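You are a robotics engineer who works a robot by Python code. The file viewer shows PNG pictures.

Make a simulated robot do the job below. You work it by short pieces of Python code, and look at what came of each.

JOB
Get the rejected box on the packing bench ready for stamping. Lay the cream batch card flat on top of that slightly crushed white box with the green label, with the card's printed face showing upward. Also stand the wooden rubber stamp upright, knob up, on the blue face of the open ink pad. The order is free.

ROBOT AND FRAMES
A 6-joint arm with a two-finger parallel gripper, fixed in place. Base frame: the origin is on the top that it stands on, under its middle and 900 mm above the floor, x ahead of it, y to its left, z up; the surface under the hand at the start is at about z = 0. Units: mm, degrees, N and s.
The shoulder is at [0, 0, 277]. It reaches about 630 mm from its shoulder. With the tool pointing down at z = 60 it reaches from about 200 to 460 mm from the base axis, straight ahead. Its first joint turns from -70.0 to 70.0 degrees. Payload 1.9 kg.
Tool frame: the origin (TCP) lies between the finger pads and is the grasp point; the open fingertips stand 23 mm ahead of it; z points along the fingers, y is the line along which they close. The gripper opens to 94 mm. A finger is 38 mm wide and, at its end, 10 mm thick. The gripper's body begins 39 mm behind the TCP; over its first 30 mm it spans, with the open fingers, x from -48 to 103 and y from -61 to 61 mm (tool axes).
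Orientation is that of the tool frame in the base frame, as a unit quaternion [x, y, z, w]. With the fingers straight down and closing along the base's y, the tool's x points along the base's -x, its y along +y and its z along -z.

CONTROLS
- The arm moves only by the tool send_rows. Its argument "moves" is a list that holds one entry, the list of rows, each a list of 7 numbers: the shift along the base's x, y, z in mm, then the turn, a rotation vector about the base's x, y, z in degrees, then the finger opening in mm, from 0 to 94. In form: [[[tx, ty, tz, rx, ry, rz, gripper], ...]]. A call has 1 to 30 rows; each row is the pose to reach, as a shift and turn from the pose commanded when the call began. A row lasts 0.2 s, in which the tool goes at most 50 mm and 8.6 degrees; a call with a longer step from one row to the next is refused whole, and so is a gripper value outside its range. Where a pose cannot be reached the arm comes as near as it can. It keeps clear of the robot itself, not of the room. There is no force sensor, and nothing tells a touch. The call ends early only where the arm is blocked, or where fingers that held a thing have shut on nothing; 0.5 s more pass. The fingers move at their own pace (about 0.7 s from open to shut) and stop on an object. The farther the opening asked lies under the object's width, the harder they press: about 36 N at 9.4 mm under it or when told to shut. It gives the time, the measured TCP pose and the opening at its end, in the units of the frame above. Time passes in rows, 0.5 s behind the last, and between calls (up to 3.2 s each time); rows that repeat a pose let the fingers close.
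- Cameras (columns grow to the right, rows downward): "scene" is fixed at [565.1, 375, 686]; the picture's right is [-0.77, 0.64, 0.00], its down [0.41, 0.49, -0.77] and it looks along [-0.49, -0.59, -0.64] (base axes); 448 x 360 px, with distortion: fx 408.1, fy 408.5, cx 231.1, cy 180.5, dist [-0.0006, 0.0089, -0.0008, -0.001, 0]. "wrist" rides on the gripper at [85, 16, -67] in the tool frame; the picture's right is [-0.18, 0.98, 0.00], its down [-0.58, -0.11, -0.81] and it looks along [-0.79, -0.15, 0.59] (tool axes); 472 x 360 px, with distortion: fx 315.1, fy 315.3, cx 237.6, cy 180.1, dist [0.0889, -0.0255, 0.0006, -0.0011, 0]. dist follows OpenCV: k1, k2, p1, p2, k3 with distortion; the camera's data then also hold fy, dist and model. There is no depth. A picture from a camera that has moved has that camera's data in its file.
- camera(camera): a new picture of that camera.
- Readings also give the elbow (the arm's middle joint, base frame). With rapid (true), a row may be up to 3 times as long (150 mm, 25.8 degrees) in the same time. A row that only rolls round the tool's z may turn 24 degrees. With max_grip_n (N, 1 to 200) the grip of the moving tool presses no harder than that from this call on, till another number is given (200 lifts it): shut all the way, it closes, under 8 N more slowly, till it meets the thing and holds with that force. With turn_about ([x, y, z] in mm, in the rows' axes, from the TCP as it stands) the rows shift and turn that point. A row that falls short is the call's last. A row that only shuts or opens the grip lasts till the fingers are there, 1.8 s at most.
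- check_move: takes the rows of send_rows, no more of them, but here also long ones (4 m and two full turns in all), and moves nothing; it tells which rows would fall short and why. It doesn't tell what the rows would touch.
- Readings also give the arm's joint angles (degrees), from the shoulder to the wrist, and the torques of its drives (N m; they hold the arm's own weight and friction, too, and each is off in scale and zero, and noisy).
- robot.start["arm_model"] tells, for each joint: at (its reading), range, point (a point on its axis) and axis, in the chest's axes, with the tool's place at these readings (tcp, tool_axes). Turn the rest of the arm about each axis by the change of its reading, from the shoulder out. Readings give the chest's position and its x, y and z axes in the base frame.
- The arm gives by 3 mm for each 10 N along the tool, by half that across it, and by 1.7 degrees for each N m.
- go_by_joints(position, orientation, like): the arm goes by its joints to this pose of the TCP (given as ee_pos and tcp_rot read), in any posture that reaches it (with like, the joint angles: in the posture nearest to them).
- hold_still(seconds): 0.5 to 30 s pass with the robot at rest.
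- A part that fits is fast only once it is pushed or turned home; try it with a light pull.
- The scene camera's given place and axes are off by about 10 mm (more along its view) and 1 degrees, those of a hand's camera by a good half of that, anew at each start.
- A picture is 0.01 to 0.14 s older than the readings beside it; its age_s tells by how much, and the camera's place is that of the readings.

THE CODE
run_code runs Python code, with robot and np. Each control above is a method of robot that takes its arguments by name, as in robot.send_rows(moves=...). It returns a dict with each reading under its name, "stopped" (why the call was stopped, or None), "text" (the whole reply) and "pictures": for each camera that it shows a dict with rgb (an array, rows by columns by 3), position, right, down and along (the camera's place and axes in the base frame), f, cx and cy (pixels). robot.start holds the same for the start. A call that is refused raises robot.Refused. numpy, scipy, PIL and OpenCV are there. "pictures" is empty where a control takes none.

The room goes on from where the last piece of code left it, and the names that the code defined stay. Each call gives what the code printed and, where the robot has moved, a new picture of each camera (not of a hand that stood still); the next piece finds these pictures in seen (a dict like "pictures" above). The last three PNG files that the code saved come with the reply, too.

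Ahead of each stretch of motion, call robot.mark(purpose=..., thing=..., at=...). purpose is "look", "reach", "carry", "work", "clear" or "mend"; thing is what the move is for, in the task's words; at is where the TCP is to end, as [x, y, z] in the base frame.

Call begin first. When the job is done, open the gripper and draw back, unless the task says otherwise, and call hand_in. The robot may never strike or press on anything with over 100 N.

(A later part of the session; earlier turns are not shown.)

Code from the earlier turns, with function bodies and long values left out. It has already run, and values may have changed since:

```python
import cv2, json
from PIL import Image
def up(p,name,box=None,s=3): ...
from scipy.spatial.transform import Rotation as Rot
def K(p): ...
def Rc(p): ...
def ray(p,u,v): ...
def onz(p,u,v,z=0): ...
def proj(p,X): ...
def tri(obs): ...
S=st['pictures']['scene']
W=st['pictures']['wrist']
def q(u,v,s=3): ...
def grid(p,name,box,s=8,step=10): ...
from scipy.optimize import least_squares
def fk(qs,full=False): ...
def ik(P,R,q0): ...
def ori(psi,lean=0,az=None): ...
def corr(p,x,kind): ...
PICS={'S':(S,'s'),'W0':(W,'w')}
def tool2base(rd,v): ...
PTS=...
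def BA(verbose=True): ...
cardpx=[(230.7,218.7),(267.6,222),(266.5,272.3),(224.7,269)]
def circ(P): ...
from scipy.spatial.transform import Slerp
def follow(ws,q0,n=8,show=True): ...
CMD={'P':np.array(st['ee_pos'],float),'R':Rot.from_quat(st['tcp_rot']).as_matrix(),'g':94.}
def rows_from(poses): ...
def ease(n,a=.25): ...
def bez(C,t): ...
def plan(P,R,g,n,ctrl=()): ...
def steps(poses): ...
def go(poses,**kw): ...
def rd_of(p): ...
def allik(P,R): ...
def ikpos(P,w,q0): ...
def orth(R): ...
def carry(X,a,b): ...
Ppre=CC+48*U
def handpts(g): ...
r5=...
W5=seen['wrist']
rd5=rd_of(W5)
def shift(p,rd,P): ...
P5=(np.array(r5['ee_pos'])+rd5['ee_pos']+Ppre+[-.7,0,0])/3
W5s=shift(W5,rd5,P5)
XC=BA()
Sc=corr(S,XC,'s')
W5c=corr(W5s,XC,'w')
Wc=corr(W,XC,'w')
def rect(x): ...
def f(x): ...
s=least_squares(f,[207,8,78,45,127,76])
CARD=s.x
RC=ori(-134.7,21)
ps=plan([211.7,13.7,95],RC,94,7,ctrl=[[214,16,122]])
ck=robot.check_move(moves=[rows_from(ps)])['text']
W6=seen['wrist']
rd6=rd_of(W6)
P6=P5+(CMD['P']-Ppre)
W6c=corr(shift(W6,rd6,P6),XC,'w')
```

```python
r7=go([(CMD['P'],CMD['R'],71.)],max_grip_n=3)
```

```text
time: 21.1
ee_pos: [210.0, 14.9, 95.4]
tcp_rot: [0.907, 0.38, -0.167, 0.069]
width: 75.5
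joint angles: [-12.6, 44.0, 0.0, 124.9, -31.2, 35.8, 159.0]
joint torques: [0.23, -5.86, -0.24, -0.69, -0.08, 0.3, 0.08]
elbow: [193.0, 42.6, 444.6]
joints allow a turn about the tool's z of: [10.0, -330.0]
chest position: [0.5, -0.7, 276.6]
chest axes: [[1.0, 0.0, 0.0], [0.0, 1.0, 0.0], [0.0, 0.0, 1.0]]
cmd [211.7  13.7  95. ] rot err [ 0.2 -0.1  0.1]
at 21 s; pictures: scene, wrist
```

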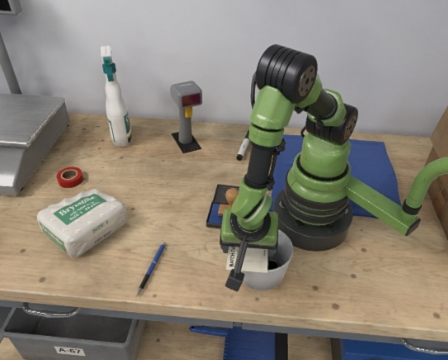

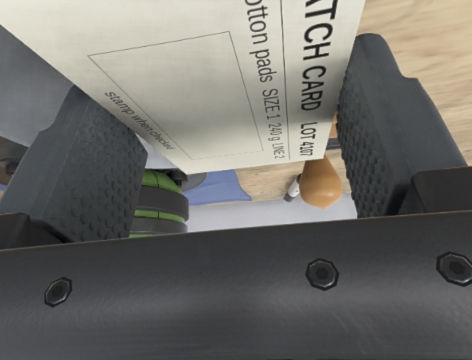

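```python
W7=seen['wrist']
for a,b in [((69.5,240),(266,166)),((38,213),(198,183)),((122,203.5),(234,102)),((95,189.5),(154,113)),((77.5,230.5),(258,164)),((102,214),(246,135)),((53,210),(190,170.5)),((66.5,199),(177,156))]:
    print(tri([(Sc,*a),(Wc,*b)]))
# top-down views at the top's height
def ortho(p,z,x0,x1,y0,y1,s=4):
    xs=np.arange(x0,x1,1/s);ys=np.arange(y1,y0,-1/s);X,Y=np.meshgrid(xs,ys)
    uv=proj(p,np.c_[X.ravel(),Y.ravel(),np.full(X.size,z)]).astype(np.float32).reshape(*X.shape,2)
    im=cv2.remap(p['rgb'],uv[...,0],uv[...,1],cv2.INTER_CUBIC)
    for x in range(x0,x1,20): cv2.putText(im,str(x),(int((x-x0)*s),12),0,.4,(255,0,0)); cv2.line(im,(int((x-x0)*s),0),(int((x-x0)*s),20),(255,0,0))
    for y in range(y0,y1,20): cv2.putText(im,str(y),(0,int((y1-y)*s)),0,.4,(255,0,0)); cv2.line(im,(0,int((y1-y)*s)),(40,int((y1-y)*s)),(255,0,0))
    return im
TG=[411,-291,65,9.5,127,76]
ims=[]
for p in (Sc,Wc):
    im=ortho(p,65,300,520,-400,-180,3);C=rect(np.array(TG))[0]
    cv2.polylines(im,[np.int32(np.c_[(C[:,0]-300)*3,(-180-C[:,1])*3])],True,(255,0,0));ims.append(im)
Image.fromarray(np.hstack(ims)).save('a.png')
```

```text
(array([ 464.7, -238.5,   54.3]), [array([0.2, 0.1]), array([-0.2,  0.3])])
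(array([ 486. , -348.5,   57.6]), [array([0.5, 0.5]), array([-0.5,  0.7])])
(array([ 334.2, -260.9,   61.5]), [array([0.2, 0.1]), array([-0.3,  0.4])])
(array([ 352. , -367. ,   39.3]), [array([-0.1, -0.1]), array([ 0.1, -0.2])])
(array([ 444.1, -246.5,   63.5]), [array([-0.7, -0.5]), array([ 0.8, -1. ])])
(array([ 384.2, -254.9,   65.3]), [array([0., 0.]), array([-0.,  0.])])
(array([ 457.2, -350.8,   50.7]), [array([-0.8, -0.8]), array([ 0.9, -1.2])])
(array([ 420.7, -359.4,   53.9]), [array([-0., -0.]), array([ 0., -0.])])
at 21 s; pictures: a.png
```

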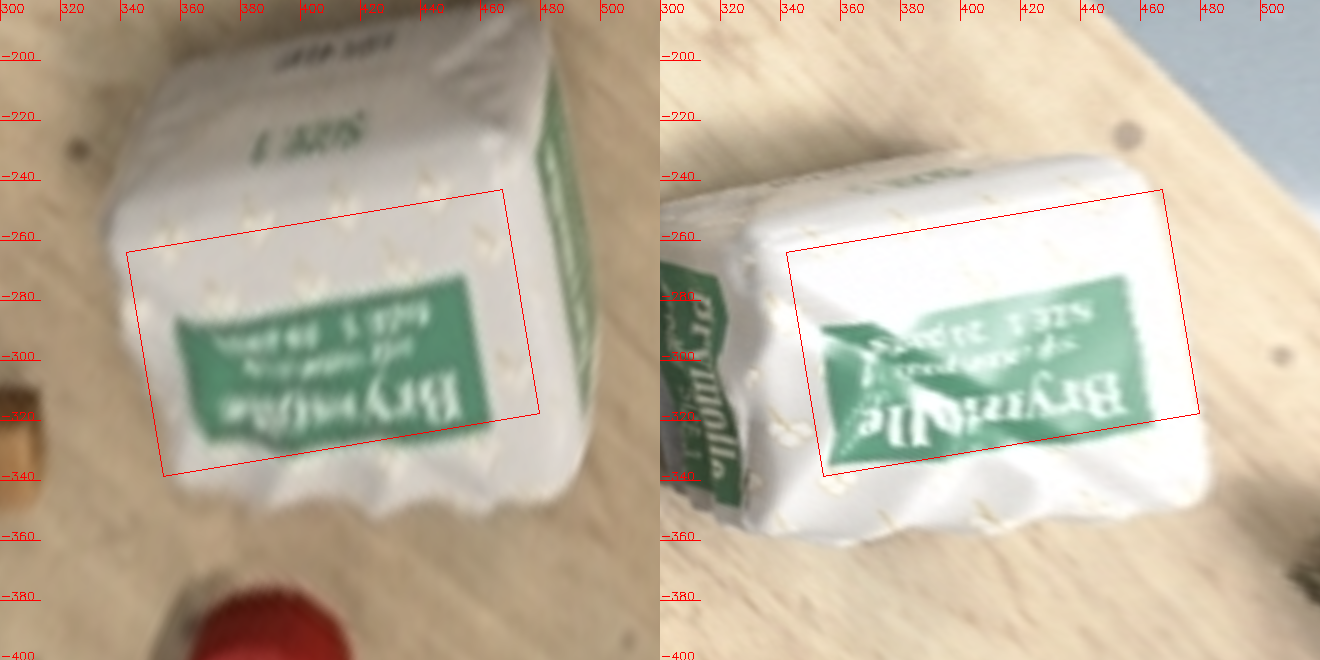

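```python
RB=ori(6.5,21);PB=np.array([401.3,-292.5,112])
ps=plan(PB,RB,71,26,ctrl=[[213,14,190],[370,-170,190]])
# hold the turn back a little while lifting off the cup
sl=Slerp([0,1],Rot.from_matrix([CMD['R'],RB]))
ps=[(p[0],sl(float(np.clip((t-.06)/.94,0,1))).as_matrix(),71.) for p,t in zip(ps,ease(26))]
qq=r7['joint angles']
for P,R,g in ps:
    qq,e=ik(P,R,qq);print(P,qq,e)
print(steps(ps));print(robot.check_move(moves=[rows_from(ps+[(PB-[0,0,19],RB,71.)])])['text'])
```

```text
[211.7  13.7  96.3] [-12.7  43.8   0.  124.8 -31.2  36.1 158.9] 0.0
[211.9  13.6  99.7] [-12.6  43.    0.  124.9 -31.   36.9 158.1] 0.0
[212.5  13.  105. ] [-12.5  41.8   0.  124.9 -30.8  38.2 156.9] 0.0
[213.8  11.5 112.2] [-12.2  40.3   0.  124.8 -30.9  39.9 155. ] 0.0
[216.5   8.5 120.7] [-12.4  38.3   0.  125.2 -33.5  41.  151.5] 0.0
[221.1   3.1 130.1] [-12.2  36.1   0.  125.6 -36.6  42.  146.7] 0.0
[228.   -5.2 139.7] [-11.2  33.9   0.  125.7 -40.2  42.6 140.7] 0.0
[236.6 -15.7 148. ] [ -9.5  32.1   0.  125.6 -43.6  42.5 134.1] 0.0
[246.6 -28.3 154.9] [ -7.   30.8   0.  125.1 -46.8  41.6 127.1] 0.0
[257.7 -42.5 160.4] [ -4.   29.9   0.  124.3 -49.5  39.8 119.5] 0.0
[269.8 -58.4 164.4] [ -0.4  29.5   0.  123.1 -51.5  37.4 111.3] 0.0
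[282.5 -75.6 167.1] [  3.6  29.7   0.  121.3 -52.5  34.4 102.2] 0.0
[295.7 -93.9 168.4] [  7.8  30.5   0.  118.9 -51.9  30.9  91.7] 0.0
[ 309.1 -113.2  168.3] [ 12.2  32.    0.  115.8 -48.9  27.3  79.1] 0.0
[ 322.5 -133.3  166.9] [ 16.5  34.    0.  111.8 -42.7  24.2  63.2] 0.0
[ 335.7 -154.   164.2] [ 20.7  36.7   0.  106.9 -32.7  22.1  43.3] 0.0
[ 348.4 -175.   160.1] [ 24.6  40.1   0.  101.  -19.8  21.9  20.1] 0.0
[ 360.4 -196.2  154.7] [28.3 44.   0.  94.1 -7.7 24.2 -3.1] 0.0
[ 371.6 -217.3  148. ] [ 31.6  48.6   0.   86.    0.7  28.8 -23.3] 0.0
[ 381.4 -237.8  140.3] [ 34.5  53.8   0.   76.8   4.9  35.2 -39.7] 0.0
[ 388.8 -255.   132.6] [ 36.8  58.9   0.   67.4   6.   42.1 -51.6] 0.0
[ 394.  -268.9  125.7] [ 38.5  63.8   0.   58.3   5.4  48.9 -60.2] 0.0
[ 397.5 -279.3  119.9] [ 39.7  68.2   0.   49.9   4.   55.1 -66.5] 0.0
[ 399.7 -286.7  115.6] [ 40.5  71.9   0.   42.6   2.5  60.5 -70.8] 0.0
[ 400.9 -291.   113. ] [ 41.   74.6   0.   37.3   1.2  64.3 -73.3] 0.0
[ 401.3 -292.5  112. ] [ 41.2  75.6   0.   35.1   0.7  65.9 -74.3] 0.0
(np.float64(24.95082789264976), np.float64(7.6968498893901725))
every row is in reach
at 21 s; pictures: scene, wrist
```

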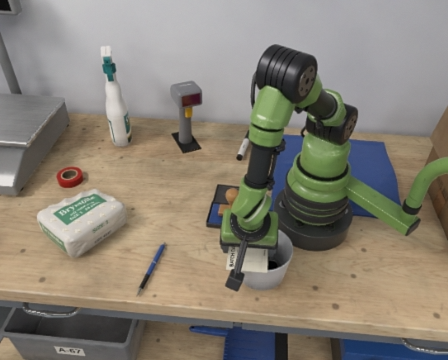

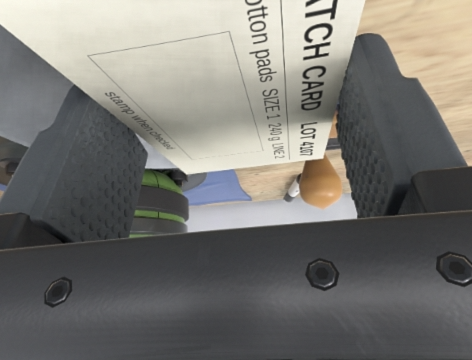

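```python
robot.mark(purpose='carry',thing='cream batch card',at=[401,-293,94])
r8=go(ps)
```

```text
time: 26.9
ee_pos: [401.6, -293.8, 112.2]
tcp_rot: [-0.054, 0.982, 0.012, 0.182]
width: 75.6
joint angles: [41.2, 76.3, 0.0, 33.5, 0.2, 67.1, -74.3]
joint torques: [0.22, -9.5, -0.36, -3.83, 0.11, 0.08, 0.08]
elbow: [193.1, -170.2, 313.4]
joints allow a turn about the tool's z of: [240.0, -90.0]
chest position: [0.5, -0.7, 276.6]
chest axes: [[1.0, 0.0, 0.0], [0.0, 1.0, 0.0], [0.0, 0.0, 1.0]]
cmd [ 401.3 -292.5  112. ] rot err [ 0.2  0.  -0.2]
at 27 s; pictures: scene, wrist
```

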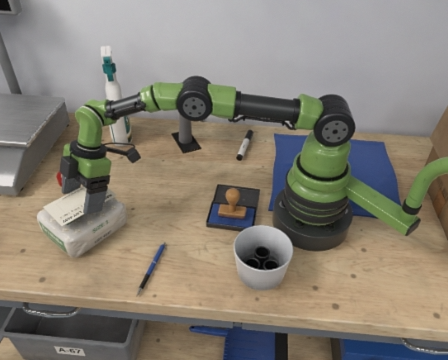

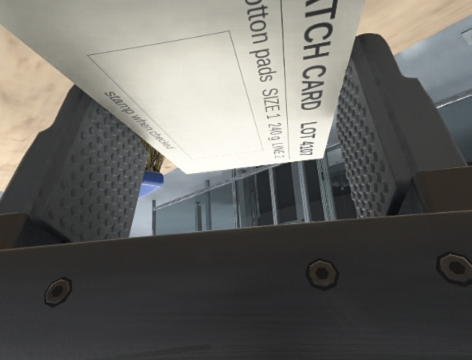

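```python
S8=seen['scene'];W8=seen['wrist'];rd8=rd_of(W8);print(rd8['ee_pos'])
a={'ee_pos':P6,'tcp_rot':Rot.from_matrix(RC).as_quat()}
C8=carry(rect(CARD)[0],a,r8);print(C8,C8.mean(0),proj(Sc,C8))
print(proj(Sc,[tool2base(r8,v) for v in [[19,48,23],[-19,48,23]]]))
grid(S8,'a.png',(30,165,140,265),9,5)
```

```text
[ 400.5 -293.1  112.8]
[[ 471.2 -247.3   91.7]
 [ 479.7 -323.5   91.4]
 [ 352.1 -337.6   91.4]
 [ 343.7 -261.4   91.7]] [ 411.7 -292.5   91.5] [[ 60.1 226.3]
 [ 41.3 207.1]
 [ 96.2 178.8]
 [115.9 195.2]]
[[100.9 210.3]
 [ 84.1 214.2]]
at 27 s; pictures: a.png
```

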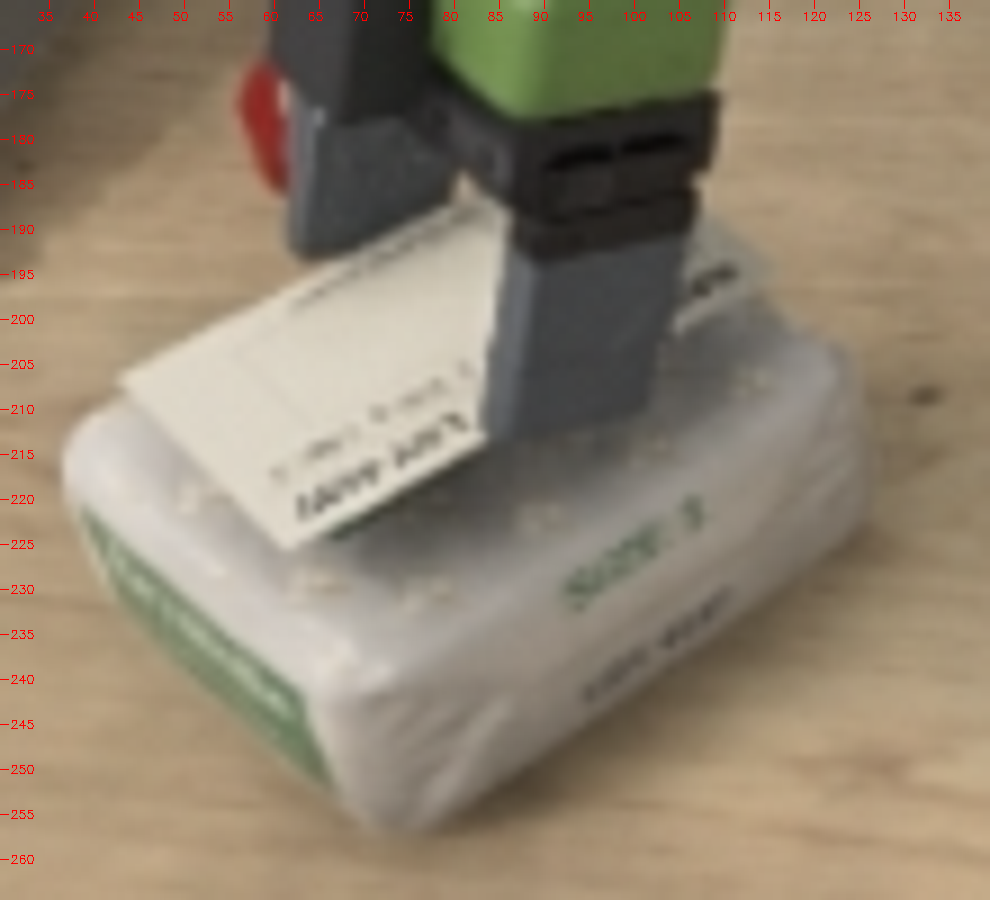

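```python
r9=go(plan([401,-293,93],RB,71,4))
```

```text
time: 28.0
ee_pos: [401.7, -291.7, 91.9]
tcp_rot: [-0.054, 0.982, 0.013, 0.182]
width: 75.6
joint angles: [41.4, 79.2, 0.0, 32.5, 1.3, 65.1, -74.5]
joint torques: [0.53, -9.17, -0.23, -3.38, 0.1, 0.06, 0.0]
elbow: [192.1, -169.6, 303.0]
joints allow a turn about the tool's z of: [240.0, -90.0]
chest position: [0.5, -0.7, 276.6]
chest axes: [[1.0, 0.0, 0.0], [0.0, 1.0, 0.0], [0.0, 0.0, 1.0]]
cmd [ 401. -293.   93.] rot err [ 0.3  0.  -0.1]
at 28 s; pictures: scene, wrist
```

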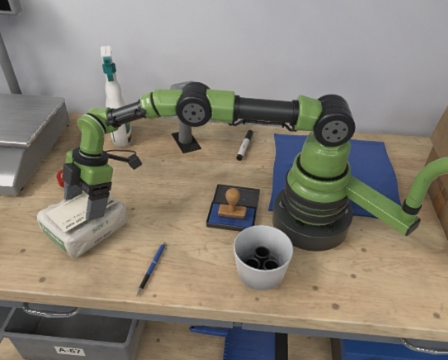

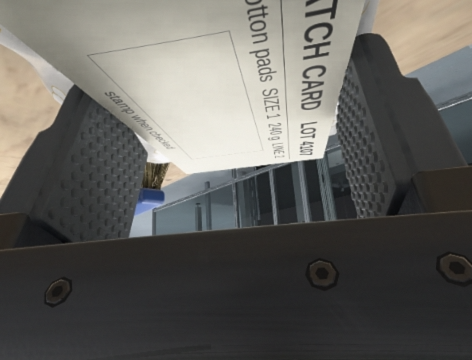

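```python
robot.mark(purpose='clear',thing='cream batch card',at=[335,-290,200])
r10=go([(CMD['P'],CMD['R'],92.)])
if r10['width']>86:
    ps=plan([335,-290,200],RB,92,9,ctrl=[[392,-293,145]])
    ck=robot.check_move(moves=[rows_from(ps)])['text'];print(ck)
    if 'every row' in ck: r11=go(ps)
```

```text
time: 28.5
ee_pos: [401.6, -291.7, 91.7]
tcp_rot: [-0.054, 0.982, 0.013, 0.182]
width: 91.5
joint angles: [41.4, 79.2, 0.0, 32.5, 1.3, 65.1, -74.5]
joint torques: [0.22, -10.33, -0.38, -3.22, 0.22, -0.08, 0.06]
elbow: [192.1, -169.6, 303.0]
joints allow a turn about the tool's z of: [240.0, -90.0]
chest position: [0.5, -0.7, 276.6]
chest axes: [[1.0, 0.0, 0.0], [0.0, 1.0, 0.0], [0.0, 0.0, 1.0]]
cmd [ 401. -293.   93.] rot err [ 0.3  0.  -0.1]
every row is in reach
time: 30.9
ee_pos: [334.0, -291.0, 201.8]
tcp_rot: [-0.055, 0.982, 0.013, 0.182]
width: 91.5
joint angles: [47.4, 49.9, 0.0, 66.2, 4.5, 62.4, -81.9]
joint torques: [0.2, -8.12, -0.31, -3.59, 0.13, 0.1, 0.1]
elbow: [141.8, -156.7, 423.4]
joints allow a turn about the tool's z of: [250.0, -90.0]
chest position: [0.5, -0.7, 276.6]
chest axes: [[1.0, 0.0, 0.0], [0.0, 1.0, 0.0], [0.0, 0.0, 1.0]]
cmd [ 335. -290.  200.] rot err [ 0.3  0.  -0. ]
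at 31 s; pictures: scene, wrist
```

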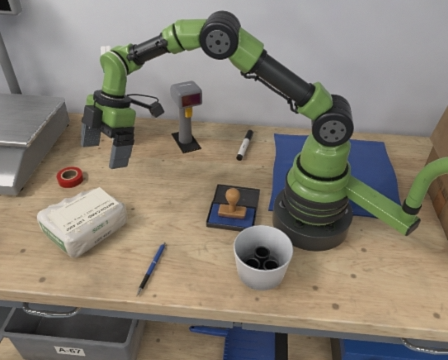

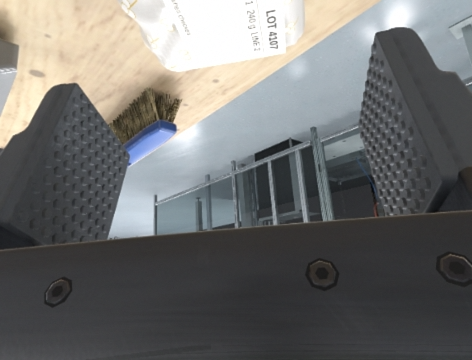

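```python
SE=seen['scene']
grid(SE,'a.png',(30,175,140,265),9,5)
grid(SE,'b.png',(195,175,310,300),8)
d=np.abs(SE['rgb'].astype(int)-S['rgb']).max(2);Image.fromarray(np.uint8(np.clip(d*4,0,255))).resize((896,720)).save('c.png')
C=C8.copy();C[:,2]=65.5;print(proj(Sc,C))
```

```text
[[ 63.4 235.4]
 [ 44.8 216. ]
 [ 98.4 187.5]
 [117.9 204. ]]
at 31 s; pictures: a.png, b.png, c.png
```

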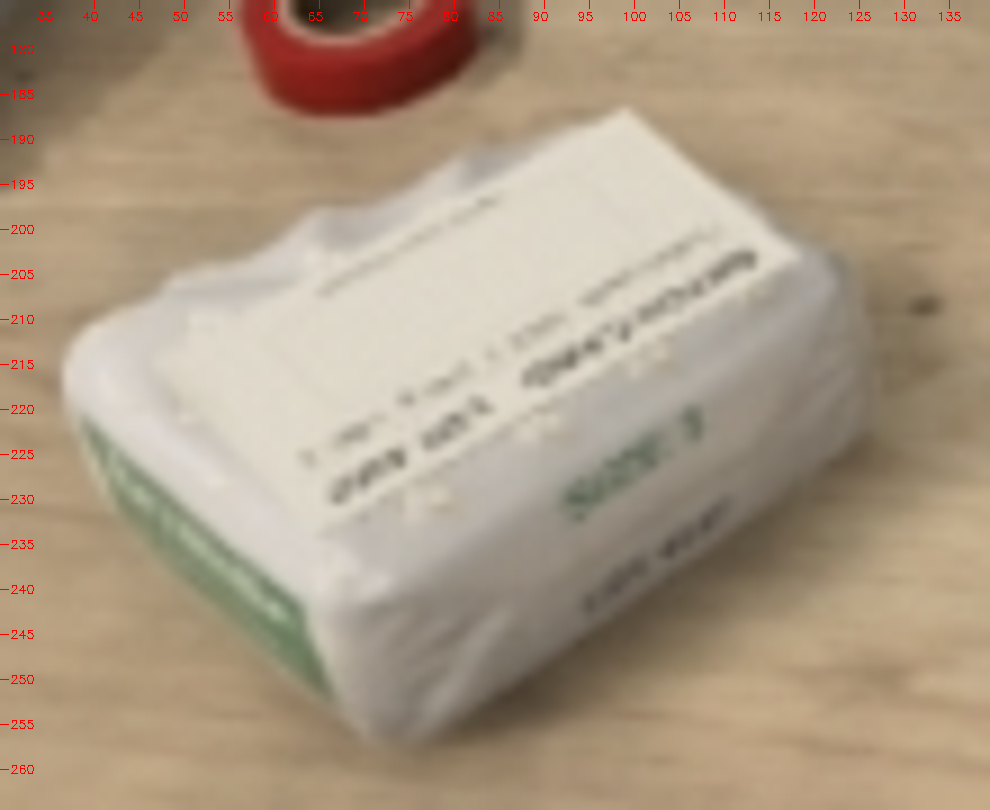

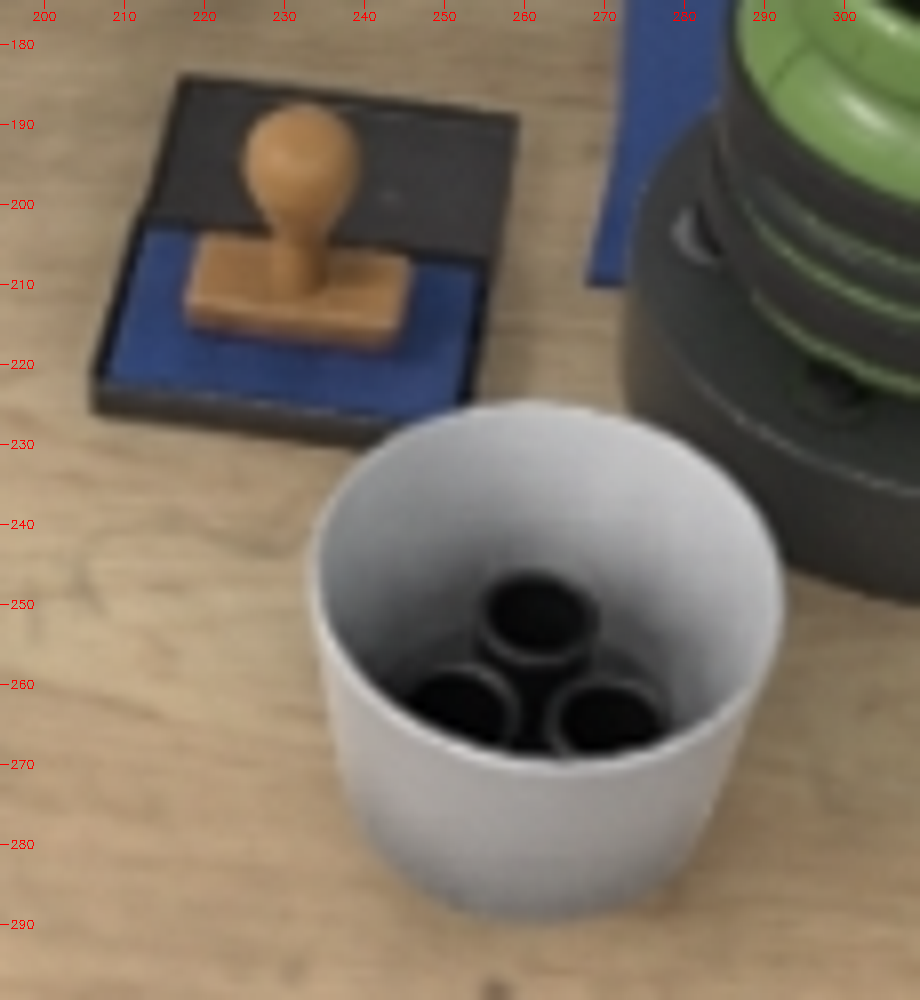

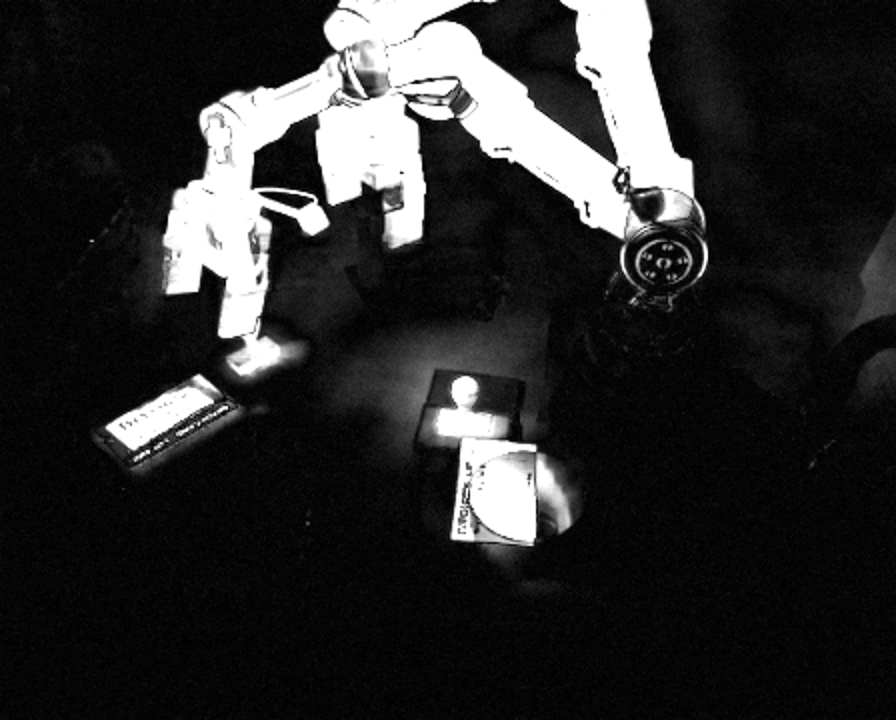

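Request:
hand_in()

```text
Handed in.
```

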